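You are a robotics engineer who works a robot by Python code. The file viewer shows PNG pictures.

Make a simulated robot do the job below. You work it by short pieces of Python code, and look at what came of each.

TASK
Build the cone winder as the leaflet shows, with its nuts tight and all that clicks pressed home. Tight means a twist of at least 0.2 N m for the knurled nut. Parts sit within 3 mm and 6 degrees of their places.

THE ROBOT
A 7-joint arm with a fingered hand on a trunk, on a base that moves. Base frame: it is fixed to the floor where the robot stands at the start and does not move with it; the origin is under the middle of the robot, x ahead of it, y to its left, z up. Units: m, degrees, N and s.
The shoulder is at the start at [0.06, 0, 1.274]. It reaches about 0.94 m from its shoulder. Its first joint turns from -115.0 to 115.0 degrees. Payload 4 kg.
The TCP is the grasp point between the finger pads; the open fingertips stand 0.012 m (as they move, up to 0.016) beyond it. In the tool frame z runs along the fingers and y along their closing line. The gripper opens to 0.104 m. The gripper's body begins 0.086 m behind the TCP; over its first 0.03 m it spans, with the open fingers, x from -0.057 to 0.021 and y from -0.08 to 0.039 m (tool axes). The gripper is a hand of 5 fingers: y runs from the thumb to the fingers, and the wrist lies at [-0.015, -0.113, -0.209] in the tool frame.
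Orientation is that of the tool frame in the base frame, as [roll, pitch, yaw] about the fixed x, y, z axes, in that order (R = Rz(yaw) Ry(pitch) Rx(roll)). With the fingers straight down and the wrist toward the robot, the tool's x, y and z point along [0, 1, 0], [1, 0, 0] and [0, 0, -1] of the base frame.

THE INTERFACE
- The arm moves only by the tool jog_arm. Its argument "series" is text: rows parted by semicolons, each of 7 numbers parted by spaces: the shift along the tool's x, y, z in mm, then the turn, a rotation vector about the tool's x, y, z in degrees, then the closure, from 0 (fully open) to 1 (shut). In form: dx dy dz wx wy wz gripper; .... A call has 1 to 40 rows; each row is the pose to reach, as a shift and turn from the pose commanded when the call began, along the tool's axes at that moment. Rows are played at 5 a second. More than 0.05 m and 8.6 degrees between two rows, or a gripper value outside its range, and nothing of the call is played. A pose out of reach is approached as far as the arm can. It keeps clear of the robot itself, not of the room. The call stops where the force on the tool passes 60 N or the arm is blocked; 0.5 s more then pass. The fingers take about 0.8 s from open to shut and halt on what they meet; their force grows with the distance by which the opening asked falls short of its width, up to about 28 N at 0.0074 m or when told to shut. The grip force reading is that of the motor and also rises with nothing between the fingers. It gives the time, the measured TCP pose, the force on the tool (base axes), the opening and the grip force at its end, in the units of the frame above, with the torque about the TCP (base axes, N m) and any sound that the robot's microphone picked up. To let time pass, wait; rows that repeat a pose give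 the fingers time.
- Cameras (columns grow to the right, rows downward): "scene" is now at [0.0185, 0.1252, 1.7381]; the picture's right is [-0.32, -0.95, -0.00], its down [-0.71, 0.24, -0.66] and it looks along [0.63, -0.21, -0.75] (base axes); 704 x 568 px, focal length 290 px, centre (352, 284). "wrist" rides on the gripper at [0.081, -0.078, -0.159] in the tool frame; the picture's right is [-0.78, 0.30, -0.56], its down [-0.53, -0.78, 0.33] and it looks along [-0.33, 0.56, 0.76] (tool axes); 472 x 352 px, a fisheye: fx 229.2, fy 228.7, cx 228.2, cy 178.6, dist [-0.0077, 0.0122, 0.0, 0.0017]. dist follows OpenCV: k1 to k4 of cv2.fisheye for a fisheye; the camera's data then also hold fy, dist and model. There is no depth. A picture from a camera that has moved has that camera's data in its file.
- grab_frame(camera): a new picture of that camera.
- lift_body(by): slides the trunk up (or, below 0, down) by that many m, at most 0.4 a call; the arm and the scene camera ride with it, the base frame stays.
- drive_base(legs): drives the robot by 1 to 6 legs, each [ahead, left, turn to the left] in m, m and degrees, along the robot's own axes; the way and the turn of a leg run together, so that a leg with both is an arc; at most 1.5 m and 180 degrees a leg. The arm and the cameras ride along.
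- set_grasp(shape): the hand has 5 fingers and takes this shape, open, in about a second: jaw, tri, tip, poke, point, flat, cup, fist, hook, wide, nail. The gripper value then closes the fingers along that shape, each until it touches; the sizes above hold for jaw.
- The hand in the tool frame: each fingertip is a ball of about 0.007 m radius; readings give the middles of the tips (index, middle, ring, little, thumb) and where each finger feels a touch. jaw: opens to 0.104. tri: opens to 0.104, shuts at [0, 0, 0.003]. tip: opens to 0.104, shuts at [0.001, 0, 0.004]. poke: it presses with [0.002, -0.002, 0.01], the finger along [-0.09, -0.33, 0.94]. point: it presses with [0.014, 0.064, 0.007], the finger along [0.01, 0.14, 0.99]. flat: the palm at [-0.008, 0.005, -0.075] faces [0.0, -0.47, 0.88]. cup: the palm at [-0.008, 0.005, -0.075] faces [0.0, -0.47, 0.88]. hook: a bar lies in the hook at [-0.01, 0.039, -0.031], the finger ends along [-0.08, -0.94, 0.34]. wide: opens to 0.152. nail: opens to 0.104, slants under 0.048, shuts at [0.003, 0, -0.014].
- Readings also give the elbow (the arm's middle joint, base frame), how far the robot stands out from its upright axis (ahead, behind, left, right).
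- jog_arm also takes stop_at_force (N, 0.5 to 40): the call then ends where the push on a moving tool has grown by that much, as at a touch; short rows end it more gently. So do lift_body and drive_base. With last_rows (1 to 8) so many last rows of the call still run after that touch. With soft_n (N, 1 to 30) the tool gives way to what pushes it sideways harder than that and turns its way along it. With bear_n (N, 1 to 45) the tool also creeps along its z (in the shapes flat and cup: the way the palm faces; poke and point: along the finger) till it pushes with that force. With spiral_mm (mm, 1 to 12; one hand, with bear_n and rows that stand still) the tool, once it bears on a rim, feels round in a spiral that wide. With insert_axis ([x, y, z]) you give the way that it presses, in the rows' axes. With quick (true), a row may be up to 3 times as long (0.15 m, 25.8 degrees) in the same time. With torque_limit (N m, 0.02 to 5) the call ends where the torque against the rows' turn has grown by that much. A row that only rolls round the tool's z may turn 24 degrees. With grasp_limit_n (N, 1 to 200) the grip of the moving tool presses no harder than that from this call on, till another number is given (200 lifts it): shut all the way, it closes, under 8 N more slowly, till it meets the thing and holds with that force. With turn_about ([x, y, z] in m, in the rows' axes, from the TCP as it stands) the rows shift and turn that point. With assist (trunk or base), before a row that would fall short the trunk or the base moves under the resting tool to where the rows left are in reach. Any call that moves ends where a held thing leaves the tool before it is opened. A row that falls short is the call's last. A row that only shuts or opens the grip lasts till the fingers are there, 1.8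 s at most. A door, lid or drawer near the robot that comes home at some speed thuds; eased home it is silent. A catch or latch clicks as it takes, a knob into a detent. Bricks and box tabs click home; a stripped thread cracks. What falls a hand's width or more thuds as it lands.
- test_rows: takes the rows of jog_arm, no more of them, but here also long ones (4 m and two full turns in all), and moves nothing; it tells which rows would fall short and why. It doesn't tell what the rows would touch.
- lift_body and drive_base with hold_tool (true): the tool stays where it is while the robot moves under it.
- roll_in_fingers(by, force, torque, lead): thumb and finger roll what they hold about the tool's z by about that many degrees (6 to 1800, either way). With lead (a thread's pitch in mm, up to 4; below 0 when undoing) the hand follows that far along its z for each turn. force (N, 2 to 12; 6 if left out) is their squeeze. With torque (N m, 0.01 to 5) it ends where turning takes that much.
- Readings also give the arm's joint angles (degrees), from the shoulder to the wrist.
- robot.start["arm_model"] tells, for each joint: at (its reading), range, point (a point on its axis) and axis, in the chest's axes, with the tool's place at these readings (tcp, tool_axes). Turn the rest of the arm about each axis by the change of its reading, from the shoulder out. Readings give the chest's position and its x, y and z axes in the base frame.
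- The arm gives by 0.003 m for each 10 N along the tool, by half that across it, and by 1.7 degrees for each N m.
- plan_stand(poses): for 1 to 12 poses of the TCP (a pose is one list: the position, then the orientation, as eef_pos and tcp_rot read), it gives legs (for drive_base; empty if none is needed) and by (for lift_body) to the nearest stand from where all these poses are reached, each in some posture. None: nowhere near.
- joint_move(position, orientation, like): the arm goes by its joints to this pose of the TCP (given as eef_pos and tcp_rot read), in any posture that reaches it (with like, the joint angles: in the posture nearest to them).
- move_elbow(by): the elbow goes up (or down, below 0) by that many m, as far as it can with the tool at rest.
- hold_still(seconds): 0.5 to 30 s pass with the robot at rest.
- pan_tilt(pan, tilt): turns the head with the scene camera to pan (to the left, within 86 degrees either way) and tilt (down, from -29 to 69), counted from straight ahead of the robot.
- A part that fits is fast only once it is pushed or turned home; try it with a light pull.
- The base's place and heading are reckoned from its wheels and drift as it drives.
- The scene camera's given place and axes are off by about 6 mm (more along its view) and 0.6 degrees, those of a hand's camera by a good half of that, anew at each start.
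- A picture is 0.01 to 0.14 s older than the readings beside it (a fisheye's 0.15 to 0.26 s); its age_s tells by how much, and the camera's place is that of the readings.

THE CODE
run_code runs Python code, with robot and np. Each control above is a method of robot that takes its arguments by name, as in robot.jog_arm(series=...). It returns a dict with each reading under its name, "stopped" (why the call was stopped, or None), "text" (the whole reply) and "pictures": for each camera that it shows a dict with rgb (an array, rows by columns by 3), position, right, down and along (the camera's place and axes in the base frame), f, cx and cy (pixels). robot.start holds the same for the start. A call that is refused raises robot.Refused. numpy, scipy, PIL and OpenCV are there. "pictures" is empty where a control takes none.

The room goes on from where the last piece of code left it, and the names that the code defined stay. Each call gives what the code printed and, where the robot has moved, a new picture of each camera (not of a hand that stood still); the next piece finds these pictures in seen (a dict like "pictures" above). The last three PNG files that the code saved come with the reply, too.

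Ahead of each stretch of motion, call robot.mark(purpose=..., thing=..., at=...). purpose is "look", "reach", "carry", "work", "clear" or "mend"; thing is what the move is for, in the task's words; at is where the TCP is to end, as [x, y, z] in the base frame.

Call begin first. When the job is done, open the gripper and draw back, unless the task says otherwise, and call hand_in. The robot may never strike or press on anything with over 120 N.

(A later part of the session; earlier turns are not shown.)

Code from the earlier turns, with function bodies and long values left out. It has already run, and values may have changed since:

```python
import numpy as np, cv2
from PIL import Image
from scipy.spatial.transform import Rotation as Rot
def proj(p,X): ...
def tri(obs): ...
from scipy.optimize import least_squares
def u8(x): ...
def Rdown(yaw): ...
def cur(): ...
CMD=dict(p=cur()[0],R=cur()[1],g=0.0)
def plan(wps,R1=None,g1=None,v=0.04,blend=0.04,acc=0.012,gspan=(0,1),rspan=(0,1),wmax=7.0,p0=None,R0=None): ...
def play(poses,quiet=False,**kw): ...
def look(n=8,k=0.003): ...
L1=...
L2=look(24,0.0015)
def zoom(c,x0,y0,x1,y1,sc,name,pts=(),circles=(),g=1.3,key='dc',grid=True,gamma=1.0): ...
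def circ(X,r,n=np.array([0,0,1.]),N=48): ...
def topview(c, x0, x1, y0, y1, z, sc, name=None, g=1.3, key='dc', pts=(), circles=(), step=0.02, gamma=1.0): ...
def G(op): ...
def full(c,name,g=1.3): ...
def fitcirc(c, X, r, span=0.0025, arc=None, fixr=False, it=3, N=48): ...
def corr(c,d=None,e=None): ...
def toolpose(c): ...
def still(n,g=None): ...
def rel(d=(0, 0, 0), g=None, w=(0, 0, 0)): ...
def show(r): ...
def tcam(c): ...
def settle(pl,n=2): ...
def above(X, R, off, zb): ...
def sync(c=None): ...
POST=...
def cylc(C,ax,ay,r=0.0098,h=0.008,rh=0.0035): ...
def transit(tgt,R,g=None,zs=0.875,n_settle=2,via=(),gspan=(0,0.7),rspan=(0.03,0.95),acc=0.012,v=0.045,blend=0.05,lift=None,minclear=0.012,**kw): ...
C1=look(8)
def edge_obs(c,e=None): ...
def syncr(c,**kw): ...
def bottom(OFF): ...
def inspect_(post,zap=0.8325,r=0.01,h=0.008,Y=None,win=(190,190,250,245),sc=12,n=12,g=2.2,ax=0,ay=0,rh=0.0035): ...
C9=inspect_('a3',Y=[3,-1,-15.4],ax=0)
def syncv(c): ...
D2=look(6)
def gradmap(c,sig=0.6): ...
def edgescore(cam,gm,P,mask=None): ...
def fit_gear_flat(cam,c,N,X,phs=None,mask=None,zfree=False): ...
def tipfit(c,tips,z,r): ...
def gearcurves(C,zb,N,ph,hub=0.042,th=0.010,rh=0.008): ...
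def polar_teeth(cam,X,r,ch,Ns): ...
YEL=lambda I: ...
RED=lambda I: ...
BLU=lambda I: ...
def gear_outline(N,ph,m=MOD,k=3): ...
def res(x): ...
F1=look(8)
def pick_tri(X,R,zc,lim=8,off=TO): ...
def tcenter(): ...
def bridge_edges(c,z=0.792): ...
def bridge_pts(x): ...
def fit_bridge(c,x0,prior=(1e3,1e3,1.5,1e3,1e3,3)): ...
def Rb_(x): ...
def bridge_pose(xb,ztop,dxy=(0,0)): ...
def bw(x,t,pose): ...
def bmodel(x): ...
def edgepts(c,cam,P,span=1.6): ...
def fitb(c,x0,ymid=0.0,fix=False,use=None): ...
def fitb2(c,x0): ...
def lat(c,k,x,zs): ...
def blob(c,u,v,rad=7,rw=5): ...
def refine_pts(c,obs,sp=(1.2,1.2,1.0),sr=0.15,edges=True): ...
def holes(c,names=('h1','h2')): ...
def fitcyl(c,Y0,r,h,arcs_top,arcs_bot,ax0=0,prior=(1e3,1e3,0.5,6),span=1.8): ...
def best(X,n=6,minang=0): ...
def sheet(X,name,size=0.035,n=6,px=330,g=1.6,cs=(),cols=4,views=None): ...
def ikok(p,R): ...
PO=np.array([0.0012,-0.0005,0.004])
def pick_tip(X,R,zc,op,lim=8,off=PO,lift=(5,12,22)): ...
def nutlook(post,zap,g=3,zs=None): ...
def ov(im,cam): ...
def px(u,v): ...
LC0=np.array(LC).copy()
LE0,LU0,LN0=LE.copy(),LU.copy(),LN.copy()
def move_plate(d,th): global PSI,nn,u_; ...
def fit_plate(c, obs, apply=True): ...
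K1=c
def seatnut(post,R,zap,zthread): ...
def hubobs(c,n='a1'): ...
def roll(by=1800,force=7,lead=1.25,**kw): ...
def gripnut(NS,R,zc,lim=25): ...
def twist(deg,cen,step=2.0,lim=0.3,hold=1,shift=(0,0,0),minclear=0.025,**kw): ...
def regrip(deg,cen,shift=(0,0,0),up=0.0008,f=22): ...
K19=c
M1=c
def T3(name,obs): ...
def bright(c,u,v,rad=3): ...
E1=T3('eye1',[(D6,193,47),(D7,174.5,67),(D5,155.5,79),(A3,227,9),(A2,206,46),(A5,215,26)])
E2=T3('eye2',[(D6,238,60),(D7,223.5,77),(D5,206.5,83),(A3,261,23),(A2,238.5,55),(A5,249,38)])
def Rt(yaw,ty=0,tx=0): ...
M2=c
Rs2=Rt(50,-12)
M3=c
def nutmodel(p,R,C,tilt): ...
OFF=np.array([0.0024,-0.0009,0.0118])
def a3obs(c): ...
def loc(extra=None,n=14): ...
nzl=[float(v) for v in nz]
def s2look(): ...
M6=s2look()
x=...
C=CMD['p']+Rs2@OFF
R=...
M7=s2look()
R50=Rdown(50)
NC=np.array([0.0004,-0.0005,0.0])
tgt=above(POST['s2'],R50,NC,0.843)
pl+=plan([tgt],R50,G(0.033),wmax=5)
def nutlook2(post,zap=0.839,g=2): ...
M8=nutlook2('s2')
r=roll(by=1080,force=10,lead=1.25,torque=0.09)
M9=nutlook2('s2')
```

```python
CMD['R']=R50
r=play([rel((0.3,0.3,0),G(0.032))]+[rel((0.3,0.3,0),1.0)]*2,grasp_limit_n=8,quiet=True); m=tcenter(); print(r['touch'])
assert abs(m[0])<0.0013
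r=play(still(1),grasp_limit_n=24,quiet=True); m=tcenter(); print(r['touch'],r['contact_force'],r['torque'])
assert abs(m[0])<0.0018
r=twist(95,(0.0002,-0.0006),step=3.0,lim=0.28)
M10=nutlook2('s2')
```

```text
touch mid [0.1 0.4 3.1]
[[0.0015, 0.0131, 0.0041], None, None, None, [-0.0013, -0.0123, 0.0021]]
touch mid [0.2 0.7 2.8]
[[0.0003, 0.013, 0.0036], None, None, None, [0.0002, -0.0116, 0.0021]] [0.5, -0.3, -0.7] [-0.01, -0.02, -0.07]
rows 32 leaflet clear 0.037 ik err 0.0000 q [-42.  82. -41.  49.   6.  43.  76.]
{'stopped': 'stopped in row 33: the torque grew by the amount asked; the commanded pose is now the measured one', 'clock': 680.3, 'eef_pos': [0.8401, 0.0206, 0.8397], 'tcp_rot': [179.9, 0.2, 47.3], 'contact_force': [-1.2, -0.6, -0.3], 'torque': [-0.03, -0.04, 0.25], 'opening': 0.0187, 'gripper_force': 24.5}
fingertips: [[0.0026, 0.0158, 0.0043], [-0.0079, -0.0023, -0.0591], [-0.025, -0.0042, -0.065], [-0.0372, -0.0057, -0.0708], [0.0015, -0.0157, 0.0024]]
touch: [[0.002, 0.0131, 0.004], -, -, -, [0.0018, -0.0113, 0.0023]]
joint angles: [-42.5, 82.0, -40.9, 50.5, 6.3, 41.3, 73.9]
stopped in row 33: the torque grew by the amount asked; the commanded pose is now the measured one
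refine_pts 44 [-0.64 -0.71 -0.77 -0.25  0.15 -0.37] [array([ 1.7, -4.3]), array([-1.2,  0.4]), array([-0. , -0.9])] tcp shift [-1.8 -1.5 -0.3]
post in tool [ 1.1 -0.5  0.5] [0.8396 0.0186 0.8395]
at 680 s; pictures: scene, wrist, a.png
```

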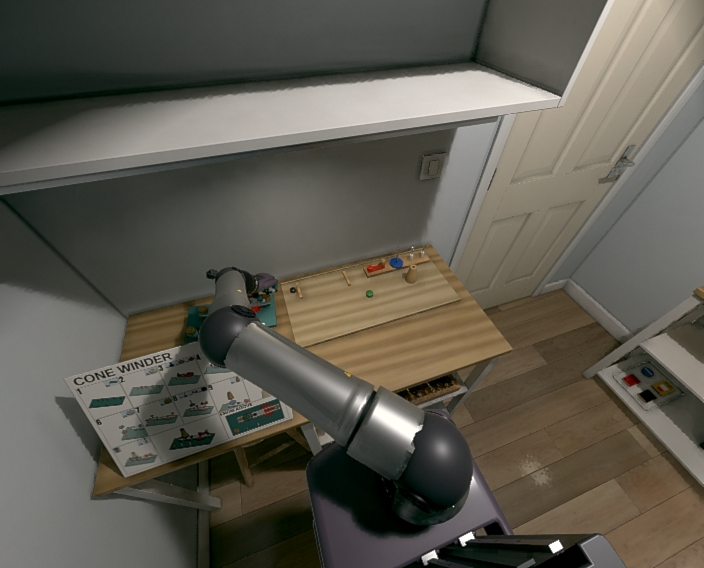

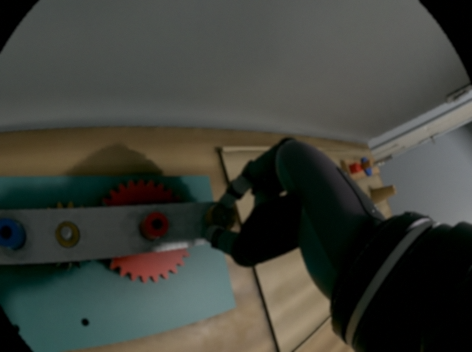

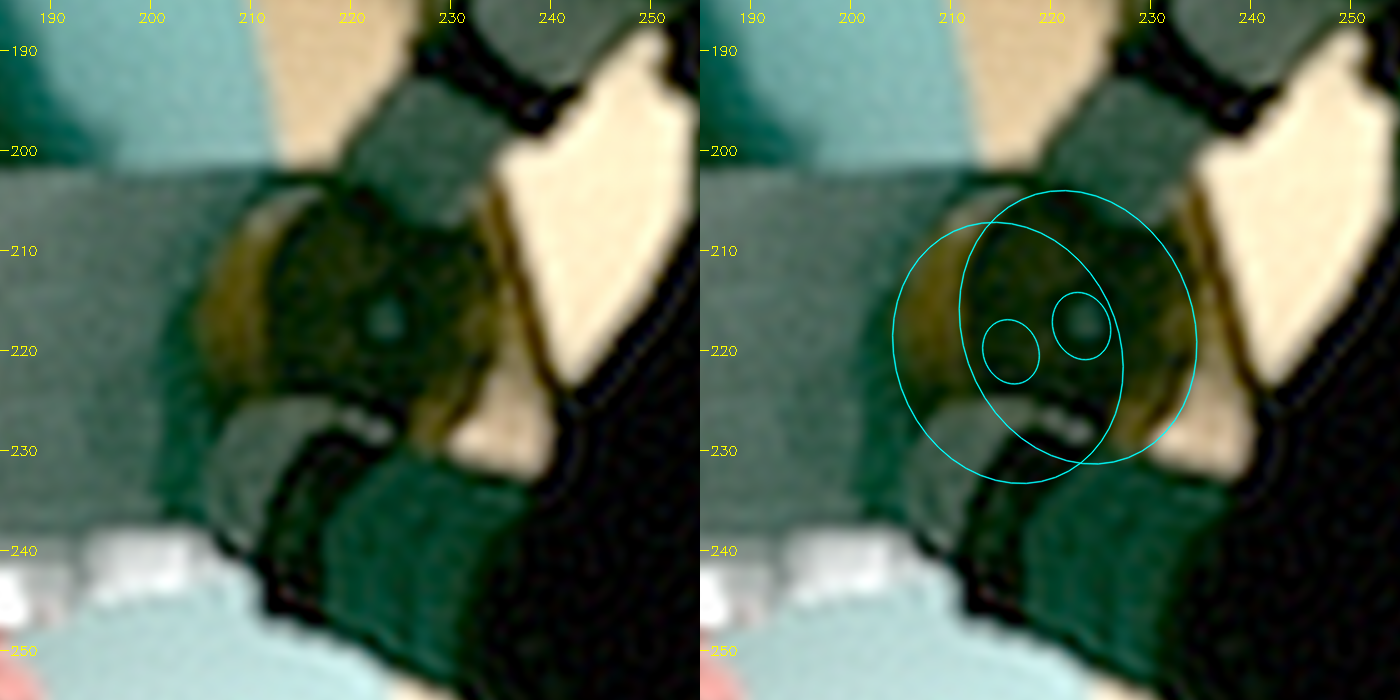

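```python
r=twist(8,(0.001,0.0),step=2.0,lim=0.15,hold=2,minclear=0.028); print(r['torque'])
```

```text
rows 4 leaflet clear 0.032 ik err 0.0000 q [-42.  85. -43.  45.   7.  50.  81.]
{'stopped': None, 'clock': 682.4, 'eef_pos': [0.8401, 0.0207, 0.8396], 'tcp_rot': [179.8, 0.1, 39.3], 'contact_force': [0.8, -1.9, 0.5], 'torque': [-0.01, 0.01, 0.3], 'opening': 0.0183, 'gripper_force': 24.8}
mean force: [0.52, -1.44, 0.31]
fingertips: [[0.0004, 0.0163, 0.0033], [-0.0079, -0.0023, -0.0591], [-0.025, -0.0042, -0.065], [-0.0372, -0.0057, -0.0708], [0.0029, -0.0169, 0.0027]]
touch: [[0.0006, 0.0135, 0.0037], -, -, -, [0.0045, -0.0128, 0.0028]]
joint angles: [-42.0, 84.3, -42.7, 45.1, 7.2, 49.1, 81.0]
[-0.01, 0.01, 0.3]
at 682 s; pictures: scene, wrist
```

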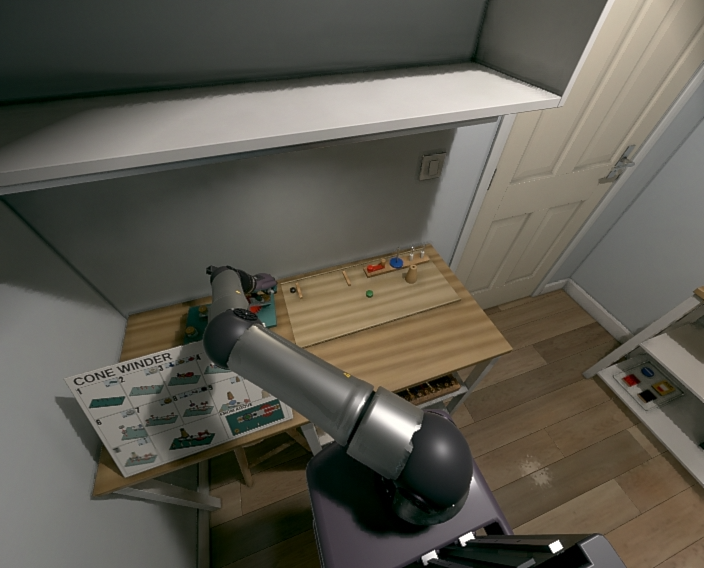

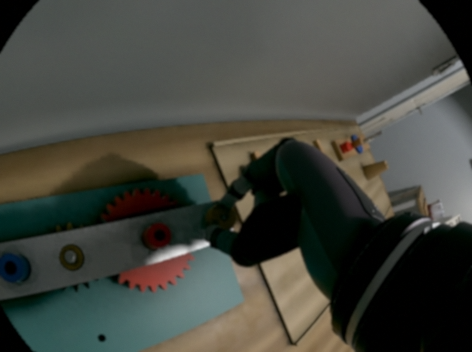

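```python
M11=look(24); cc=corr(M11)
ims=[topview(cc,POST[k][0]-.016,POST[k][0]+.016,POST[k][1]-.016,POST[k][1]+.016,z,13,None,g=2.5,gamma=0.7,step=0) for k,z in (('a1',0.8465),('a2',0.83),('a3',0.8465))]
Image.fromarray(np.hstack([i[:410,:410] for i in ims])).save('a.png')
```

```text
at 682 s; pictures: a.png
```

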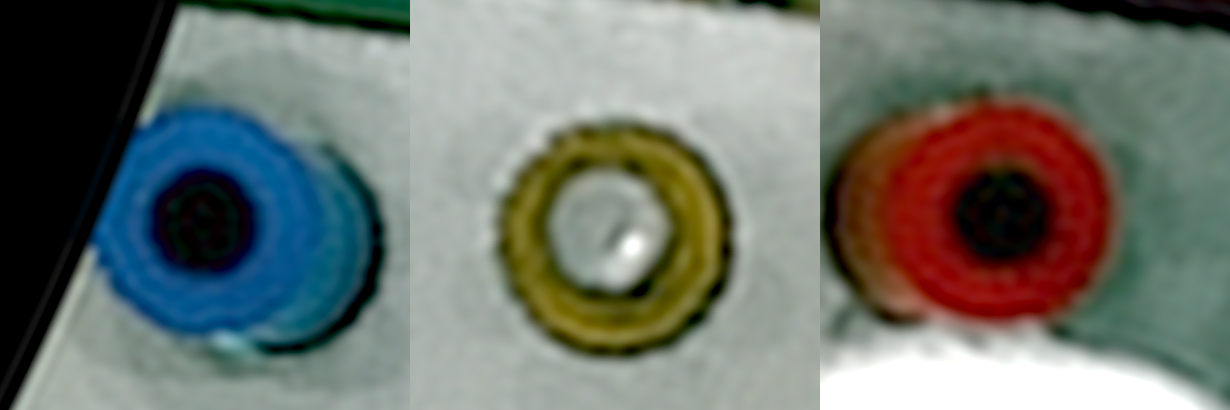

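```python
def rect0(c,sc,x0,x1,y0,y1,key='dc'):
    xs=np.arange(x0,x1,0.001/sc); ys=np.arange(y1,y0,-0.001/sc); X=LC0[0]+xs[None,:,None]*LE0+ys[:,None,None]*LU0
    uv=proj(c,X).astype(np.float32); return cv2.remap(c[key].astype(np.float32),uv[...,0],uv[...,1],cv2.INTER_LANCZOS4)
def nrm(im): return u8(np.clip(im*235/np.percentile(im,97),0,255))
Image.fromarray(nrm(rect0(L1,3.4,0,0.42,0,0.3))).save('a.png'); Image.fromarray(nrm(rect0(L2,3.4,0,0.42,0,0.3))).save('b.png'); print(L1['position'],L2['position'])
```

```text
[0.405  0.1659 1.071 ] [0.4041 0.3262 1.1055]
at 682 s; pictures: a.png, b.png
```

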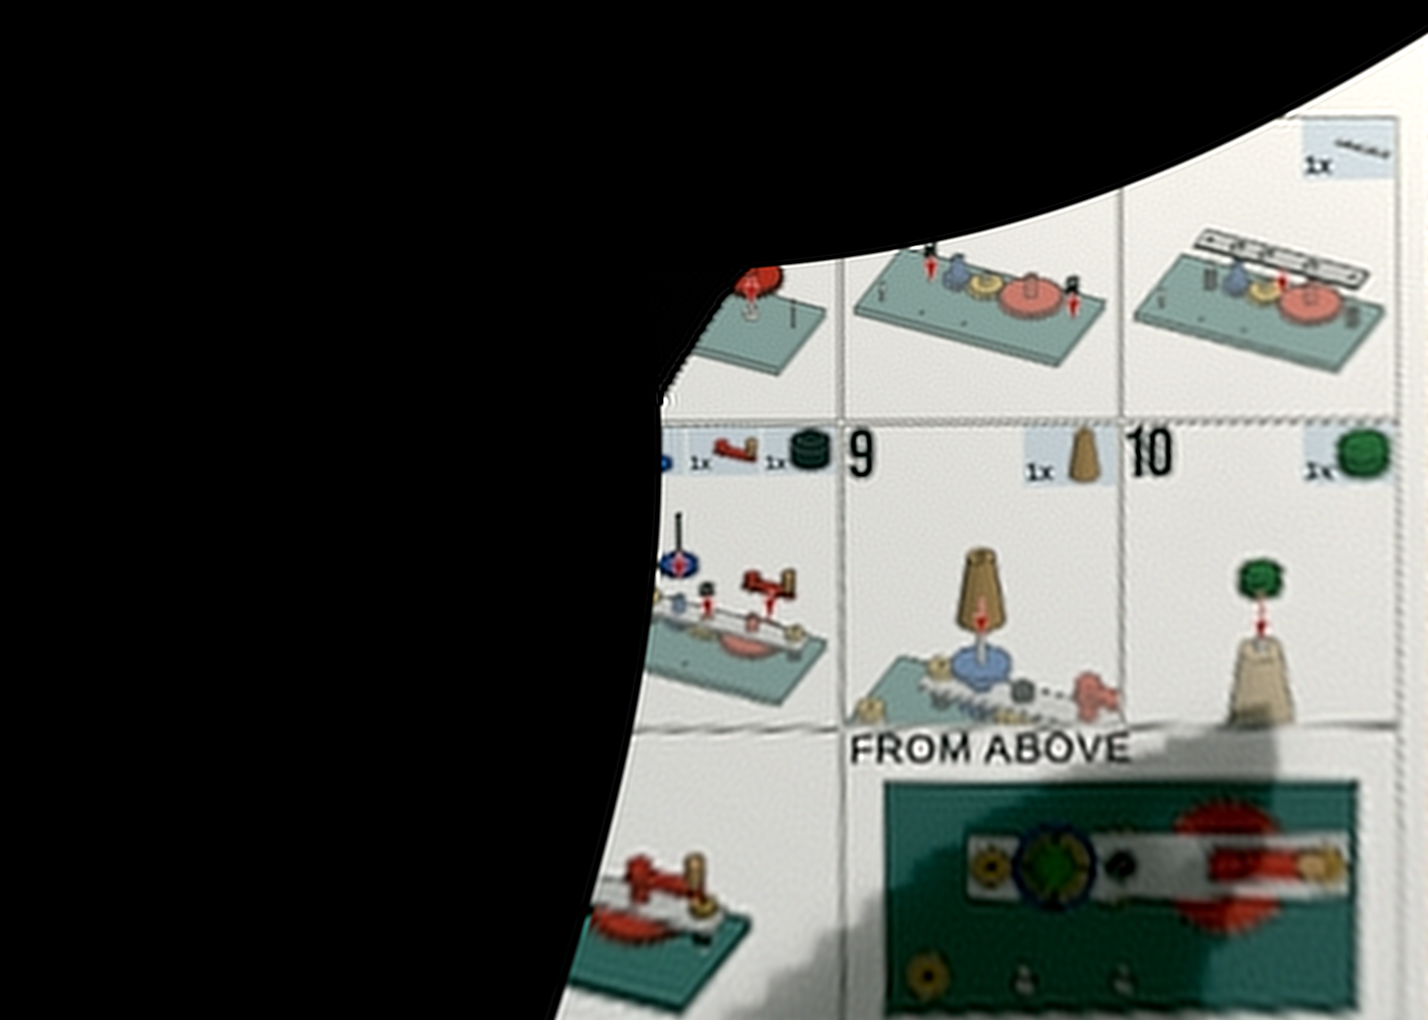

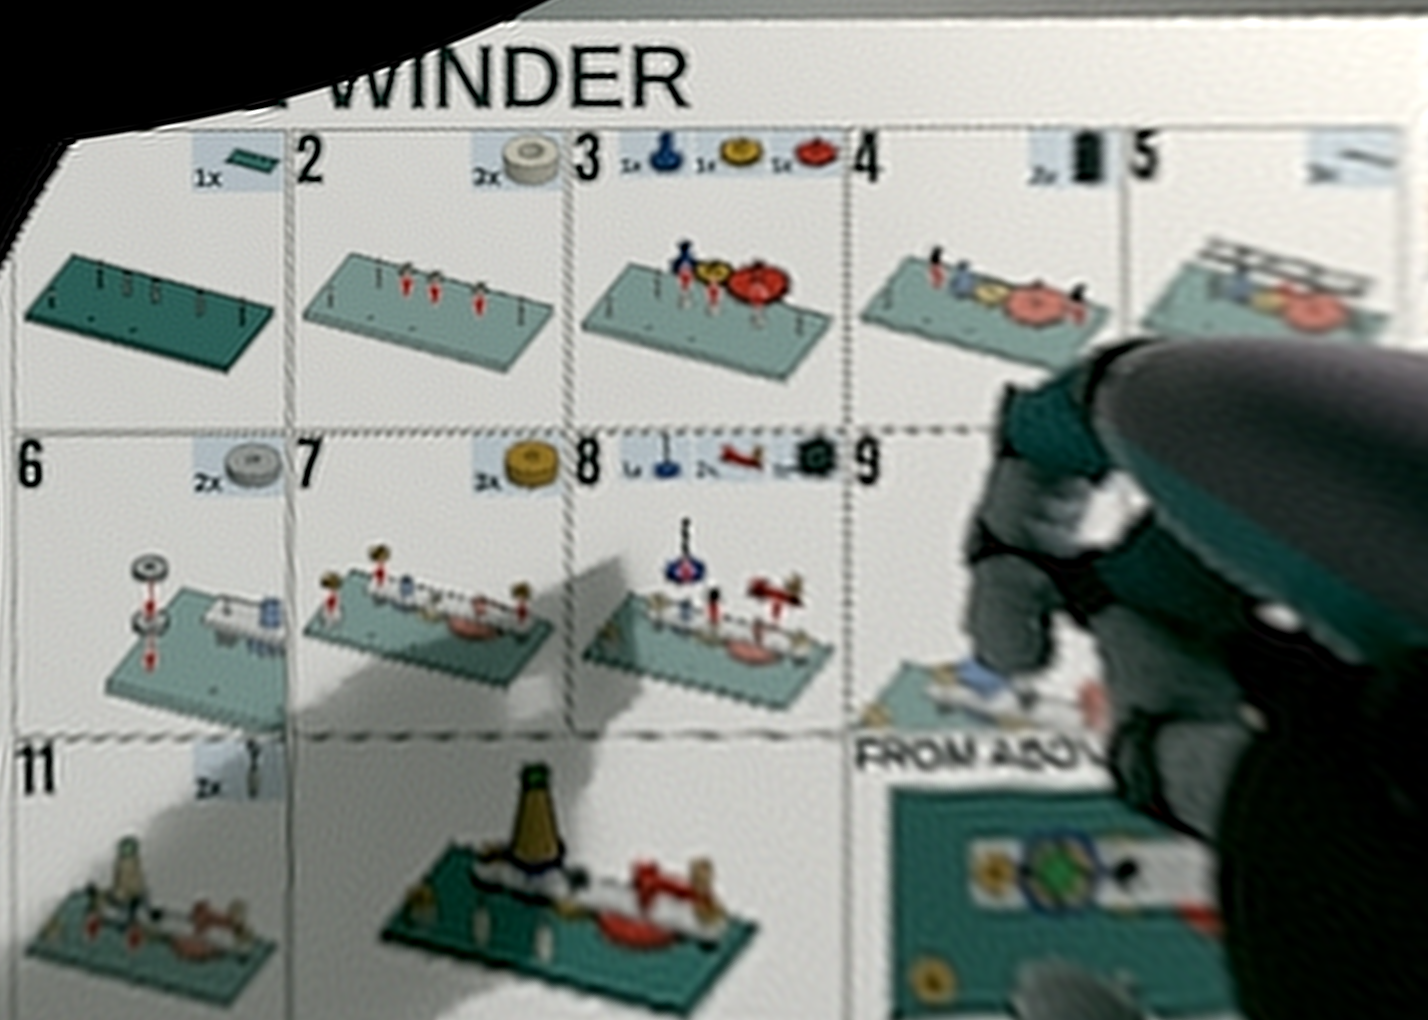

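```python
def nr2(im,p=99): return u8(255*np.clip(im/np.percentile(im,p),0,1)**0.8)
A_=nr2(rect0(L1,11,0.26,0.35,0.0,0.03)); B_=nr2(rect0(L2,11,0.05,0.095,0.055,0.085)); C_=nr2(rect0(L2,11,0.11,0.18,0.005,0.05)); D_=nr2(rect0(L2,11,0.01,0.06,0.012,0.057))
W=np.zeros((850,1500,3),np.uint8); W[:A_.shape[0],:A_.shape[1]]=A_; W[:B_.shape[0],1000:1000+B_.shape[1]]=B_; W[345:345+C_.shape[0],:C_.shape[1]]=C_; W[345:345+D_.shape[0],800:800+D_.shape[1]]=D_
Image.fromarray(W).save('a.png')
```

```text
at 682 s; pictures: a.png
```

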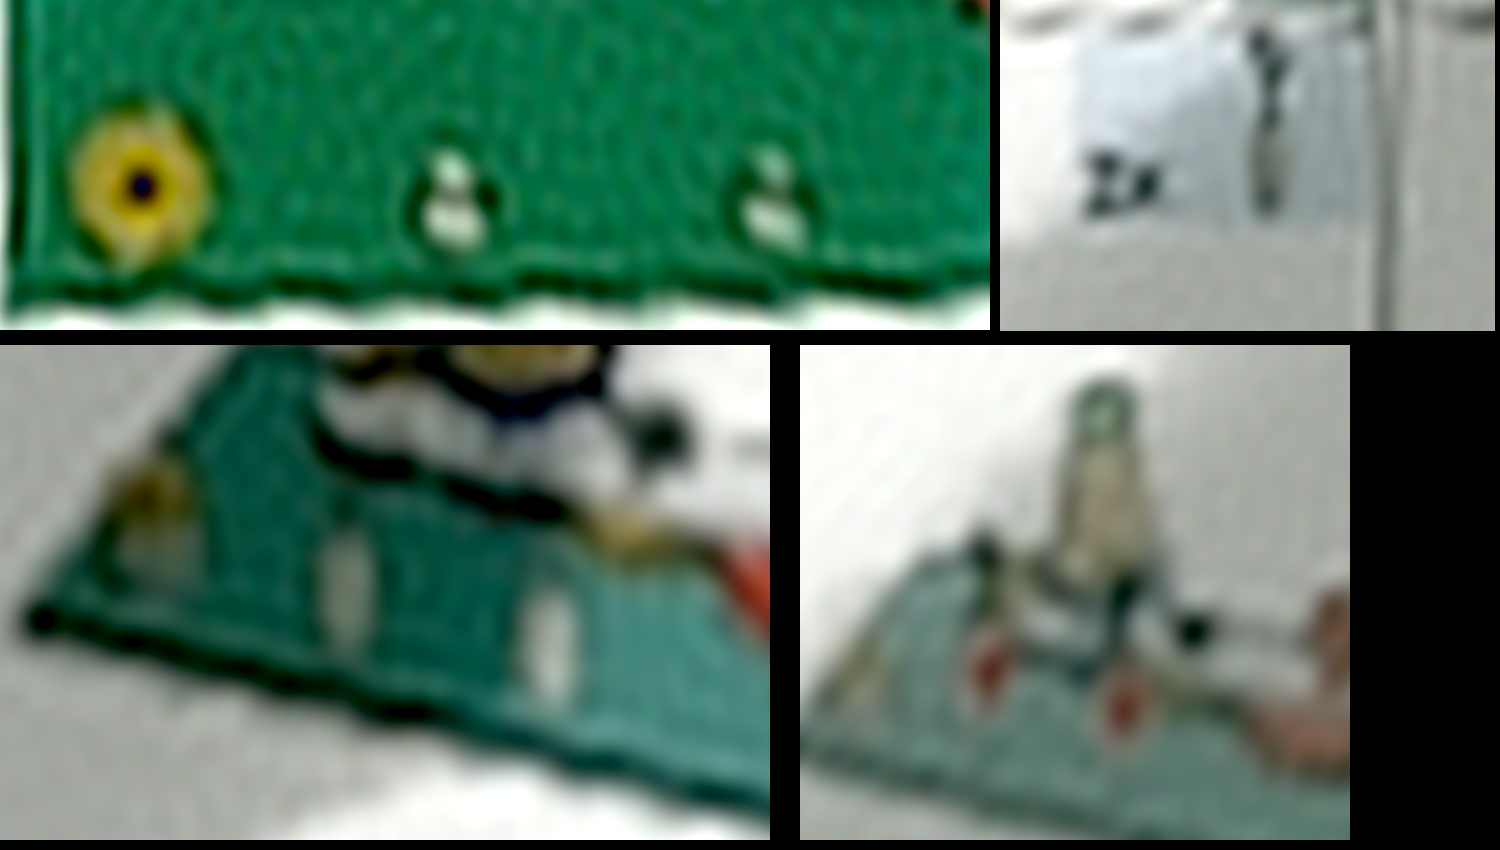

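```python
names={id(v):k for k,v in globals().items() if isinstance(v,dict) and 'dc' in v and k not in('c','cc','cam','v','T','sv_','cc0')}
def capfit(views,X0,r0,h0):
    # silhouette fit of an upright cylinder (centre x,y, radius, top z, bottom z)
    x=np.r_[np.array(X0[:2])*1e3,r0*1e3,X0[2]*1e3,(X0[2]-h0)*1e3]
    def mod(x,cc):
        a=np.degrees(np.arctan2(x[1]/1e3-cc['position'][1],x[0]/1e3-cc['position'][0])); o=[]
        for z,a0 in ((x[3],a),(x[4],a+180)):
            t=np.radians(np.linspace(a0-80,a0+80,17)); o.append(np.stack([x[0]+x[2]*np.cos(t),x[1]+x[2]*np.sin(t),0*t+z],1)/1e3)
        return o
    cams=[corr(v,None,v.get('e')) for v in views]
    for it,span in enumerate((3,2,1.5)):
        E=[[edgepts(v,cc,P,span) for P in mod(x,cc)] for v,cc in zip(views,cams)]
        o=least_squares(lambda x:np.concatenate([((proj(cc,P)-e)*n).sum(1) for cc,Ev in zip(cams,E) for P,(e,n) in zip(mod(x,cc),Ev)]),x,loss='cauchy',f_scale=0.5); x=o.x
    return x
vs=[M3,M8,K19,E2,C9]
x=capfit(vs,[0.874,-0.078,0.800],0.0098,0.012); print(x.round(1)); BCAP=x
sheet([x[0]/1e3,x[1]/1e3,0.795],'a.png',size=0.02,views=vs+[E1,M9,D2],cs=[circ(np.r_[x[:2],x[3]]/1e3,x[2]/1e3),circ(np.r_[x[:2],x[4]]/1e3,x[2]/1e3)],g=2.2)
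vs=[M2,K1,C1,F1]; x=capfit(vs,[0.747,-0.34,0.801],0.0135,0.013); print(x.round(1)); GCAP=x
sheet([x[0]/1e3,x[1]/1e3,0.795],'b.png',size=0.024,views=vs,cs=[circ(np.r_[x[:2],x[3]]/1e3,x[2]/1e3),circ(np.r_[x[:2],x[4]]/1e3,x[2]/1e3)],g=1.6)
```

```text
Traceback (most recent call last):
  File "code184", line 16, in <module>
    x=capfit(vs,[0.874,-0.078,0.800],0.0098,0.012); print(x.round(1)); BCAP=x
  File "code184", line 10, in capfit
    cams=[corr(v,None,v.get('e')) for v in views]
                      ^^^^^
AttributeError: 'numpy.ndarray' object has no attribute 'get'
at 682 s; pictures: none, as the robot has not moved
```

```python
EYE1,EYE2=E1.copy(),E2.copy()
bv=[t[2] for t in best(np.array([0.873,-0.079,0.795]),12)]; print([(names.get(id(v),'?')) for v in bv])
old=[v for v in bv if names.get(id(v),'?')=='?'][:2]
vs=[M3,M8,K19,C9]+old
x=capfit(vs,[0.874,-0.078,0.800],0.0098,0.012); print(x.round(1)); BCAP=x
sheet([x[0]/1e3,x[1]/1e3,0.795],'a.png',size=0.02,views=vs+[M9,D2],cs=[circ(np.r_[x[:2],x[3]]/1e3,x[2]/1e3),circ(np.r_[x[:2],x[4]]/1e3,x[2]/1e3)],g=2.2)
vs=[M2,K1,C1,F1]; x=capfit(vs,[0.747,-0.34,0.801],0.0135,0.013); print(x.round(1)); GCAP=x
sheet([x[0]/1e3,x[1]/1e3,0.795],'b.png',size=0.024,views=vs,cs=[circ(np.r_[x[:2],x[3]]/1e3,x[2]/1e3),circ(np.r_[x[:2],x[4]]/1e3,x[2]/1e3)],g=1.6)
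```

```text
['?', '?', 'M9', 'M8', 'M6', 'M5', 'M4', 'G5', 'G6', 'M7', 'M3', 'C9']
[871.3 -79.    9.9 803.5 792. ]
[ 747.7 -341.5   14.2  797.5  788.3]
at 682 s; pictures: a.png, b.png
```

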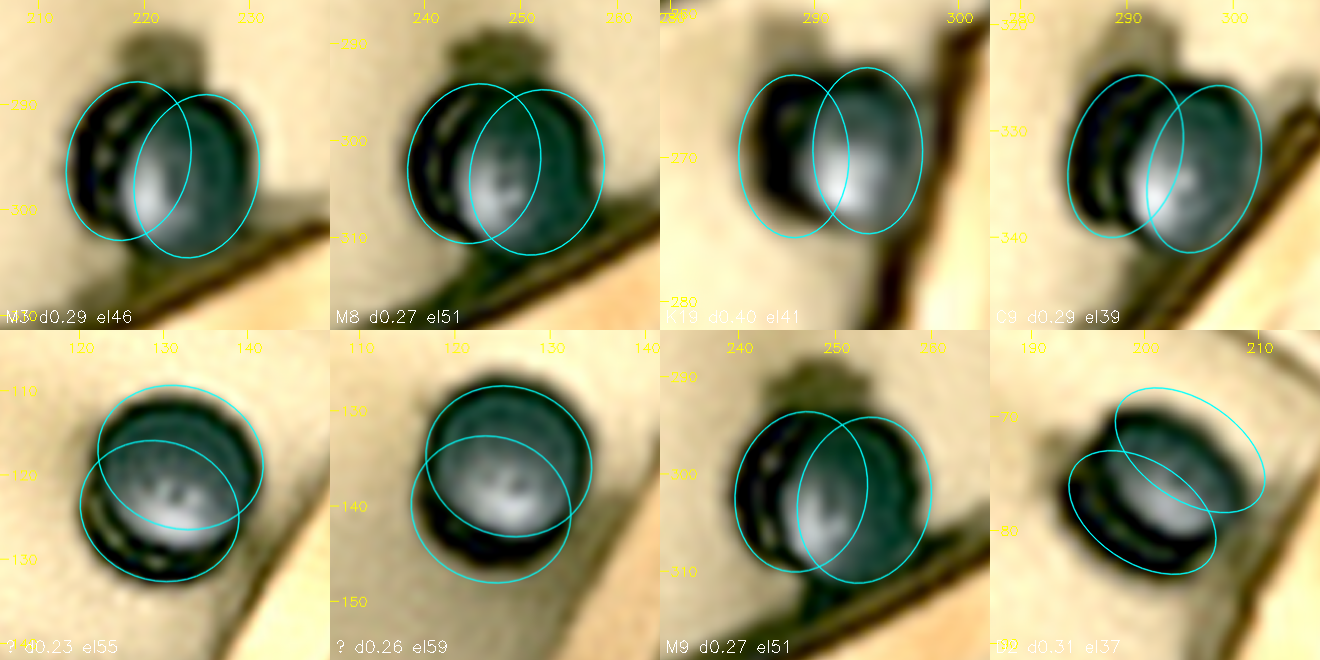

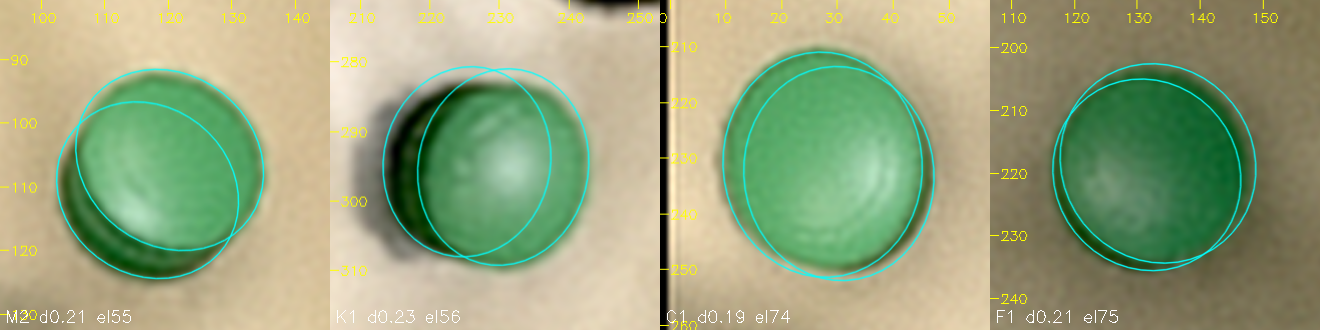

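```python
robot.mark(purpose='clear',thing='knurled nut',at=[0.84,0.02,0.865])
p0=CMD['p'].copy(); R=CMD['R']
r=play(still(1,G(0.036))+[(p0+[0,0,0.004],R,G(0.036))],quiet=True,grasp_limit_n=8)
Rc=Rdown(-4); BK=np.array([0.872,-0.078])
robot.mark(purpose='reach',thing='black cap',at=[0.872,-0.078,0.801])
r=transit(above(BK,Rc,PO,0.820),Rc,G(0.032),zs=0.868,rspan=(0.15,0.85),blend=0.025,acc=0.008,minclear=0.03)
c=look(12); N1v=c; cc=corr(c)
X,rr,e=fitcirc(cc,np.r_[BK,0.801],0.010,arc=(-110,70)); print(X,rr,e,toolpose(c)[0],cur()[0])
cs=[circ(X,rr),circ(np.r_[X[:2],0.789],0.009)]
Image.fromarray(np.hstack([zoom(cc,180,190,245,255,10,None,g=2.2,gamma=0.7),zoom(cc,180,190,245,255,10,None,g=2.2,gamma=0.7,circles=cs)])).save('a.png')
```

```text
rows 15 leaflet clear 0.038 ik err 0.0001 q [-14.  73.  -9.  60.  -3.  10.  18.]
{'stopped': None, 'clock': 687.5, 'eef_pos': [0.8712, -0.0803, 0.825], 'tcp_rot': [-179.9, -0.2, 85.3], 'contact_force': [0.6, 0.4, 0.4], 'torque': [-0.02, -0.01, -0.03], 'opening': 0.0335, 'gripper_force': 0.0}
[-14.5, 73.0, -9.1, 60.9, -3.7, 10.3, 19.5]
[ 0.8714 -0.0781  0.801 ] 0.010428103048783815 0.16666497466566127 [ 0.8713 -0.081   0.8229] [ 0.8712 -0.0803  0.825 ]
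at 688 s; pictures: scene, wrist, a.png
```

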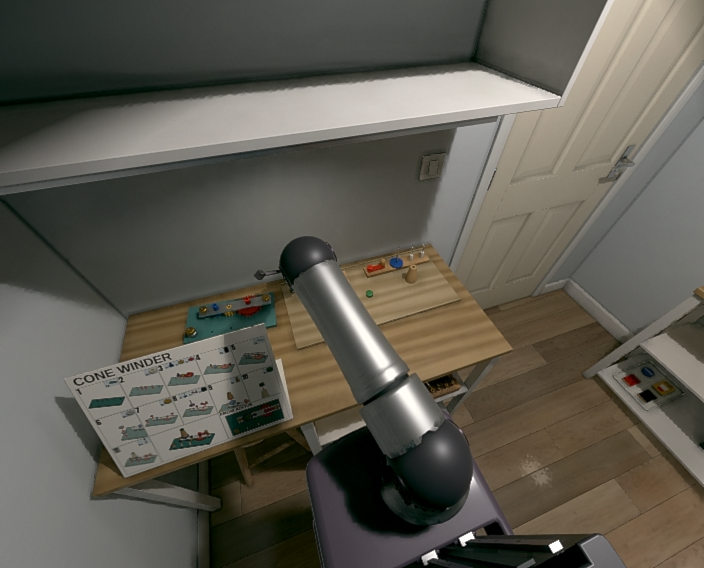

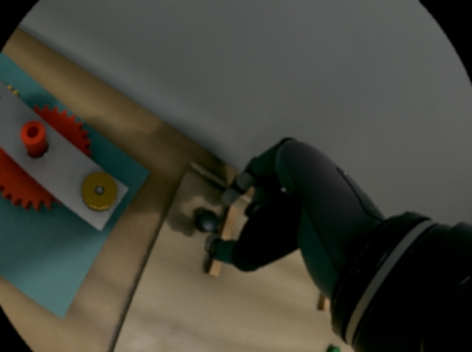

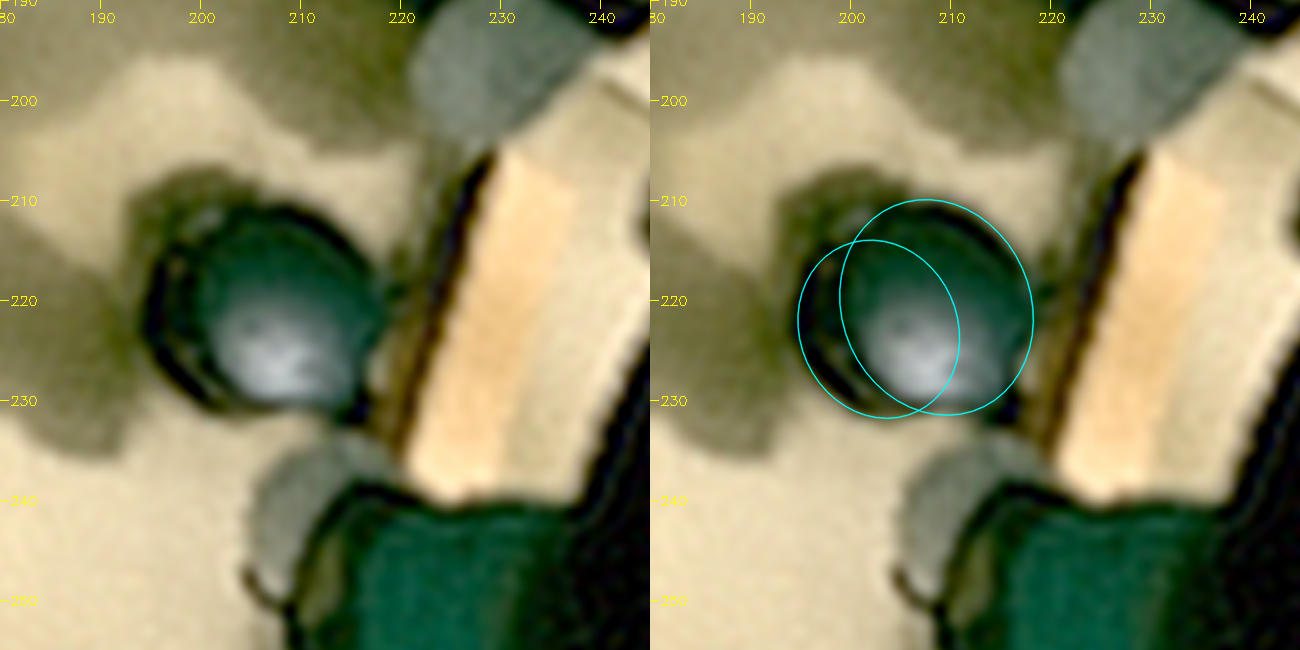

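```python
sync(N1v); BK=np.array([0.8714,-0.0779])
r=pick_tip(BK,Rc,0.7965,0.031,lift=None); m=tcenter()
assert r['stopped'] is None and 0.012<r['opening']<0.022
Ra=Rdown(10); OFF=np.array([0.0006,-0.0006,0.012])
robot.mark(purpose='carry',thing='black cap',at=[float(v) for v in above(POST['a2'],Ra,OFF,0.828)])
r=transit(above(POST['a2'],Ra,OFF,0.848),Ra,None,zs=0.874,blend=0.03,acc=0.009,minclear=0.03); m=tcenter()
c=look(20); N2v=c; cc=refine_pts(c,holes(c)+hubobs(c)); p,R=c['tp']; print('post in tool',(R.T@(np.r_[POST['a2'],0.8355]-p)*1e3).round(1),p)
Image.fromarray(np.hstack([zoom(cc,180,185,250,255,10,None,g=2.5,gamma=0.7),zoom(cc,180,185,250,255,10,None,g=2.5,gamma=0.7,circles=[circ(np.r_[POST['a2'],0.8255],0.008),circ(np.r_[POST['a2'],0.8325],0.003)]+[p+v@R.T for v in cylc([0.6,-0.6,0],0,0,r=0.0098,h=0.012,rh=0.003)])])).save('a.png'); full(c,'b.png',1.6)
```

```text
[0.871, -0.0791, 0.8023] [-0.3, 0.0, 1.0] None None [[-0.0006, 0.0226, 0.0042], [-0.0093, -0.0041, -0.0473], [-0.0247, -0.007, -0.0555], [-0.0364, -0.0089, -0.0609], [0.0005, -0.0228, 0.0029]]
{'stopped': None, 'clock': 690.9, 'eef_pos': [0.8709, -0.0792, 0.8022], 'tcp_rot': [179.8, 0.2, 86.3], 'contact_force': [-0.1, -0.1, 0.4], 'torque': [0.0, -0.01, -0.02], 'opening': 0.0187, 'gripper_force': 7.9}
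mean force: [0.0, -0.06, 0.2]
fingertips: [[0.0004, 0.0172, 0.0036], [-0.0076, -0.0039, -0.0563], [-0.0258, -0.0064, -0.0643], [-0.0365, -0.0072, -0.0693], [-0.0002, -0.0146, 0.0028]]
touch: [[0.0002, 0.0123, 0.0033], -, -, -, [0.0001, -0.0102, 0.0042]]
joint angles: [-14.6, 76.0, -9.2, 59.2, -3.9, 8.7, 19.3]
touch mid [0.2 1.  3.8]
rows 11 leaflet clear 0.064 ik err 0.0001 q [-31.  76.  -9.  46.  -6.  22.  23.]
{'stopped': None, 'clock': 693.8, 'eef_pos': [0.8596, 0.1467, 0.8601], 'tcp_rot': [-180.0, 0.2, 100.2], 'contact_force': [0.0, 0.4, 0.0], 'torque': [-0.03, 0.01, -0.03], 'opening': 0.0187, 'gripper_force': 8.2}
[-31.9, 76.0, -9.8, 46.8, -5.1, 21.8, 23.2]
touch mid [0.2 0.7 4.3]
refine_pts 24 [ 0.63 -0.57  1.4  -0.02 -0.05 -0.01] [array([ 0.1, -0.1]), array([0. , 0.2]), array([-0.4, -0.7])] tcp shift [ 0.8 -0.6  1.5]
post in tool [-0.2 -0.4 25.6] [0.8599 0.1471 0.8611]
at 694 s; pictures: scene, wrist, a.png, b.png
```

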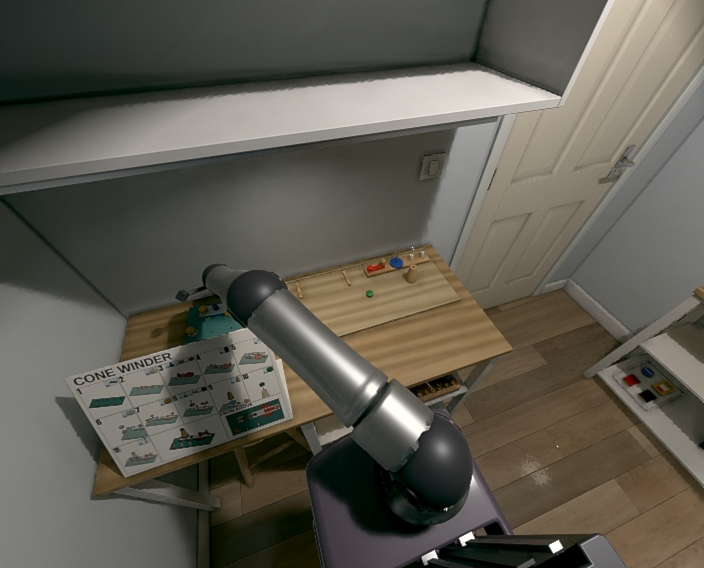

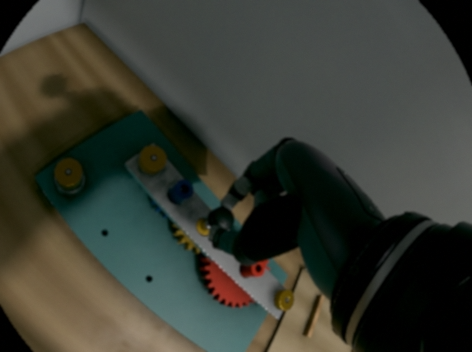

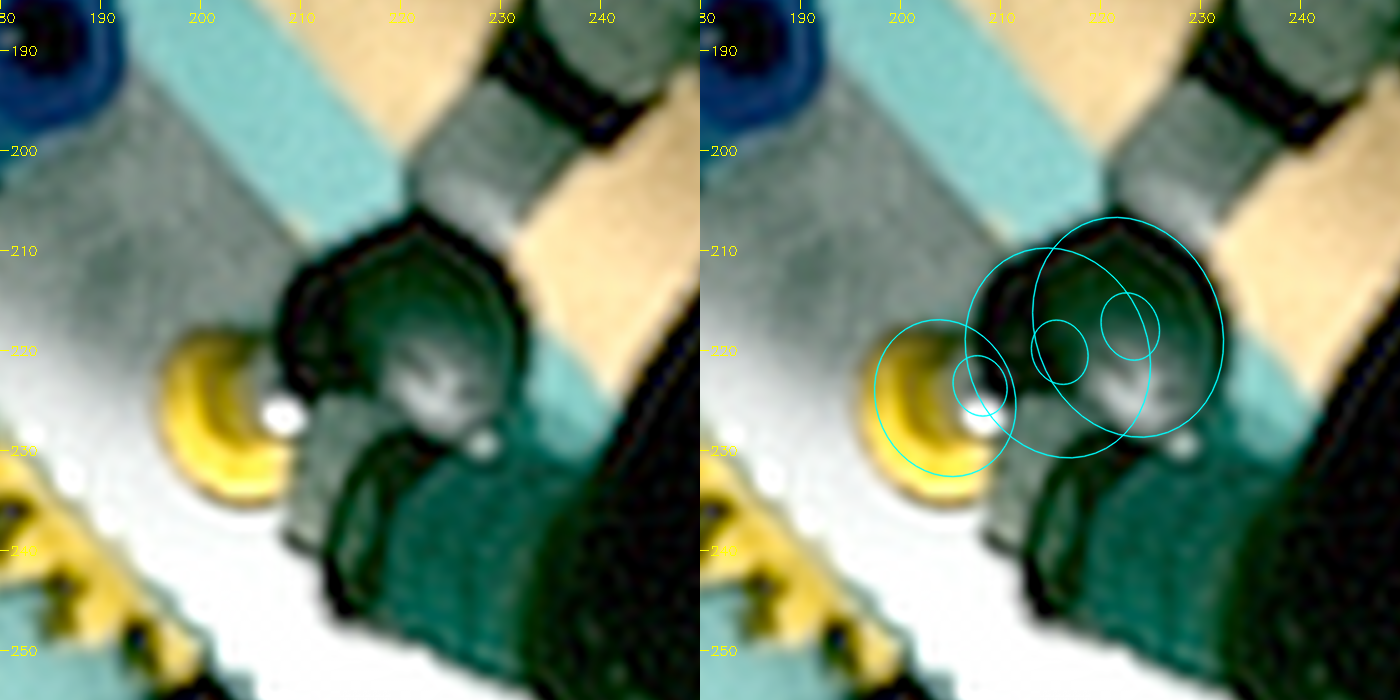

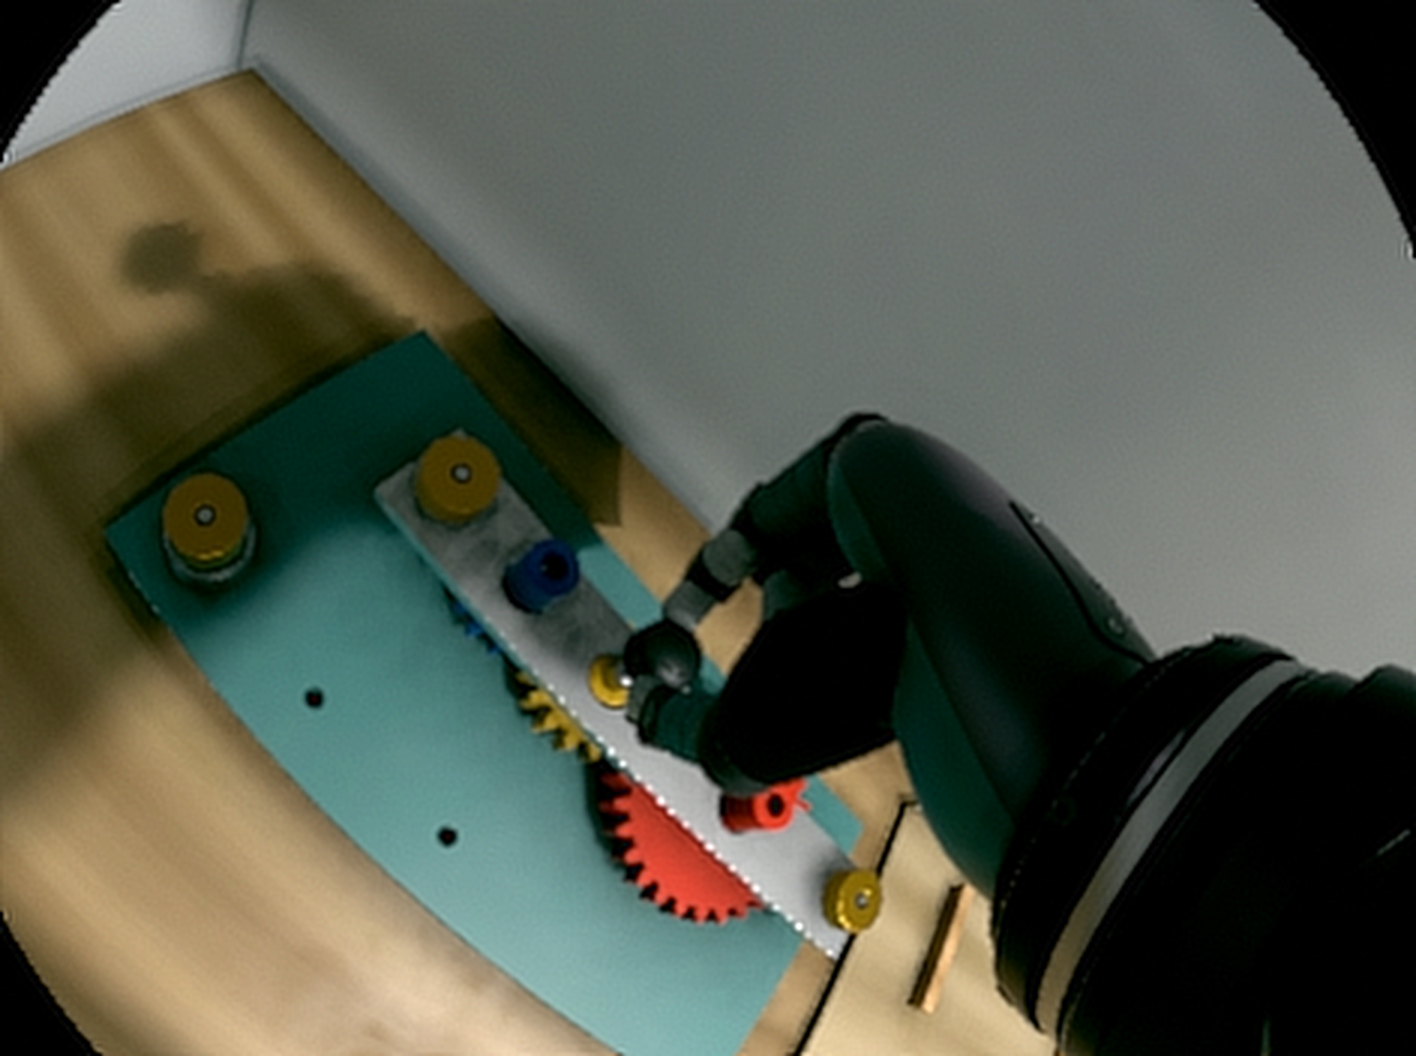

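```python
def ring(views,X,r,arc=None):
    obs=[]
    for v in views:
        cc=corr(v,None,v['e']); a=np.degrees(np.arctan2(X[1]-cc['position'][1],X[0]-cc['position'][0]))
        Y,rr,e=fitcirc(cc,X,r,span=0.002,arc=None if arc is None else (a+arc[0],a+arc[1])); print(names.get(id(v),'?'),(Y*1e3).round(1),round(rr*1e3,1),round(e,2)); obs.append((cc,*proj(cc,Y)))
    Y,res=tri(obs); print('tri',(Y*1e3).round(1),np.array(res).tolist()); return Y
names[id(N2v)]='N2v'
cc=refine_pts(M1,holes(M1))
Y2=ring([N2v,M1,M3,M8],np.r_[POST['a2'],0.826],0.0085,arc=(60,300))
Y1=ring([N2v,M1,M3,M8],np.r_[POST['a1'],0.8465],0.0036)
Y3=ring([N2v,M1,M3,M8],np.r_[POST['a3'],0.8465],0.0036)
print(POST)
x,mm=fitcyl(N2v,[0.4,0,0.8],0.0096,0.012,[(100,220)],[(-20,60)],prior=(1e3,1e3,0.5,8),span=1.5); print(x.round(2))
Image.fromarray(zoom(tcam(N2v),200,198,240,238,14,None,g=3,gamma=0.6,pts=np.vstack(mm))).save('a.png')
```

```text
refine_pts 82 [ 0.04 -0.2   0.53  0.05  0.07  0.01] [array([ 0.3, -0.3]), array([ 0.1, -0. ])] tcp shift [-0.1 -0.   0.4]
N2v [858.1 146.5 826. ] 8.8 0.08
M1 [857.3 145.8 826. ] 9.8 0.19
M3 [857.2 146.1 826. ] 9.1 0.18
M8 [857.1 145.9 826. ] 9.0 0.15
tri [857.9 146.3 825.3] [[-0.3, 0.4], [-0.1, -0.3], [0.0, 0.1], [0.2, 0.1]]
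N2v [864.5 187.8 846.5] 4.4 0.18
M1 [863.5 187.1 846.5] 4.1 0.1
M3 [863.3 187.1 846.5] 4.0 0.26
M8 [863.6 186.8 846.5] 3.8 0.11
tri [864.3 187.7 845.7] [[-0.4, 0.4], [0.1, -0.3], [0.1, 0.1], [0.0, 0.0]]
N2v [848.4  81.3 846.5] 3.8 0.13
M1 [848.6  80.8 846.5] 3.8 0.12
M3 [848.8  81.2 846.5] 3.7 0.21
M8 [848.2  81.1 846.5] 3.9 0.12
tri [848.5  81.1 846.5] [[0.2, 0.0], [-0.3, -0.1], [-0.2, 0.1], [0.3, 0.0]]
{'a1': array([0.8645, 0.1878]), 'a2': array([0.8595, 0.1467]), 'a3': array([0.8489, 0.0808]), 's1': array([0.8703, 0.2278]), 's2': array([0.84  , 0.0197]), 's3': array([0.808 , 0.2774])}
[-0.49  0.63  0.67 -2.04]
at 694 s; pictures: a.png
```

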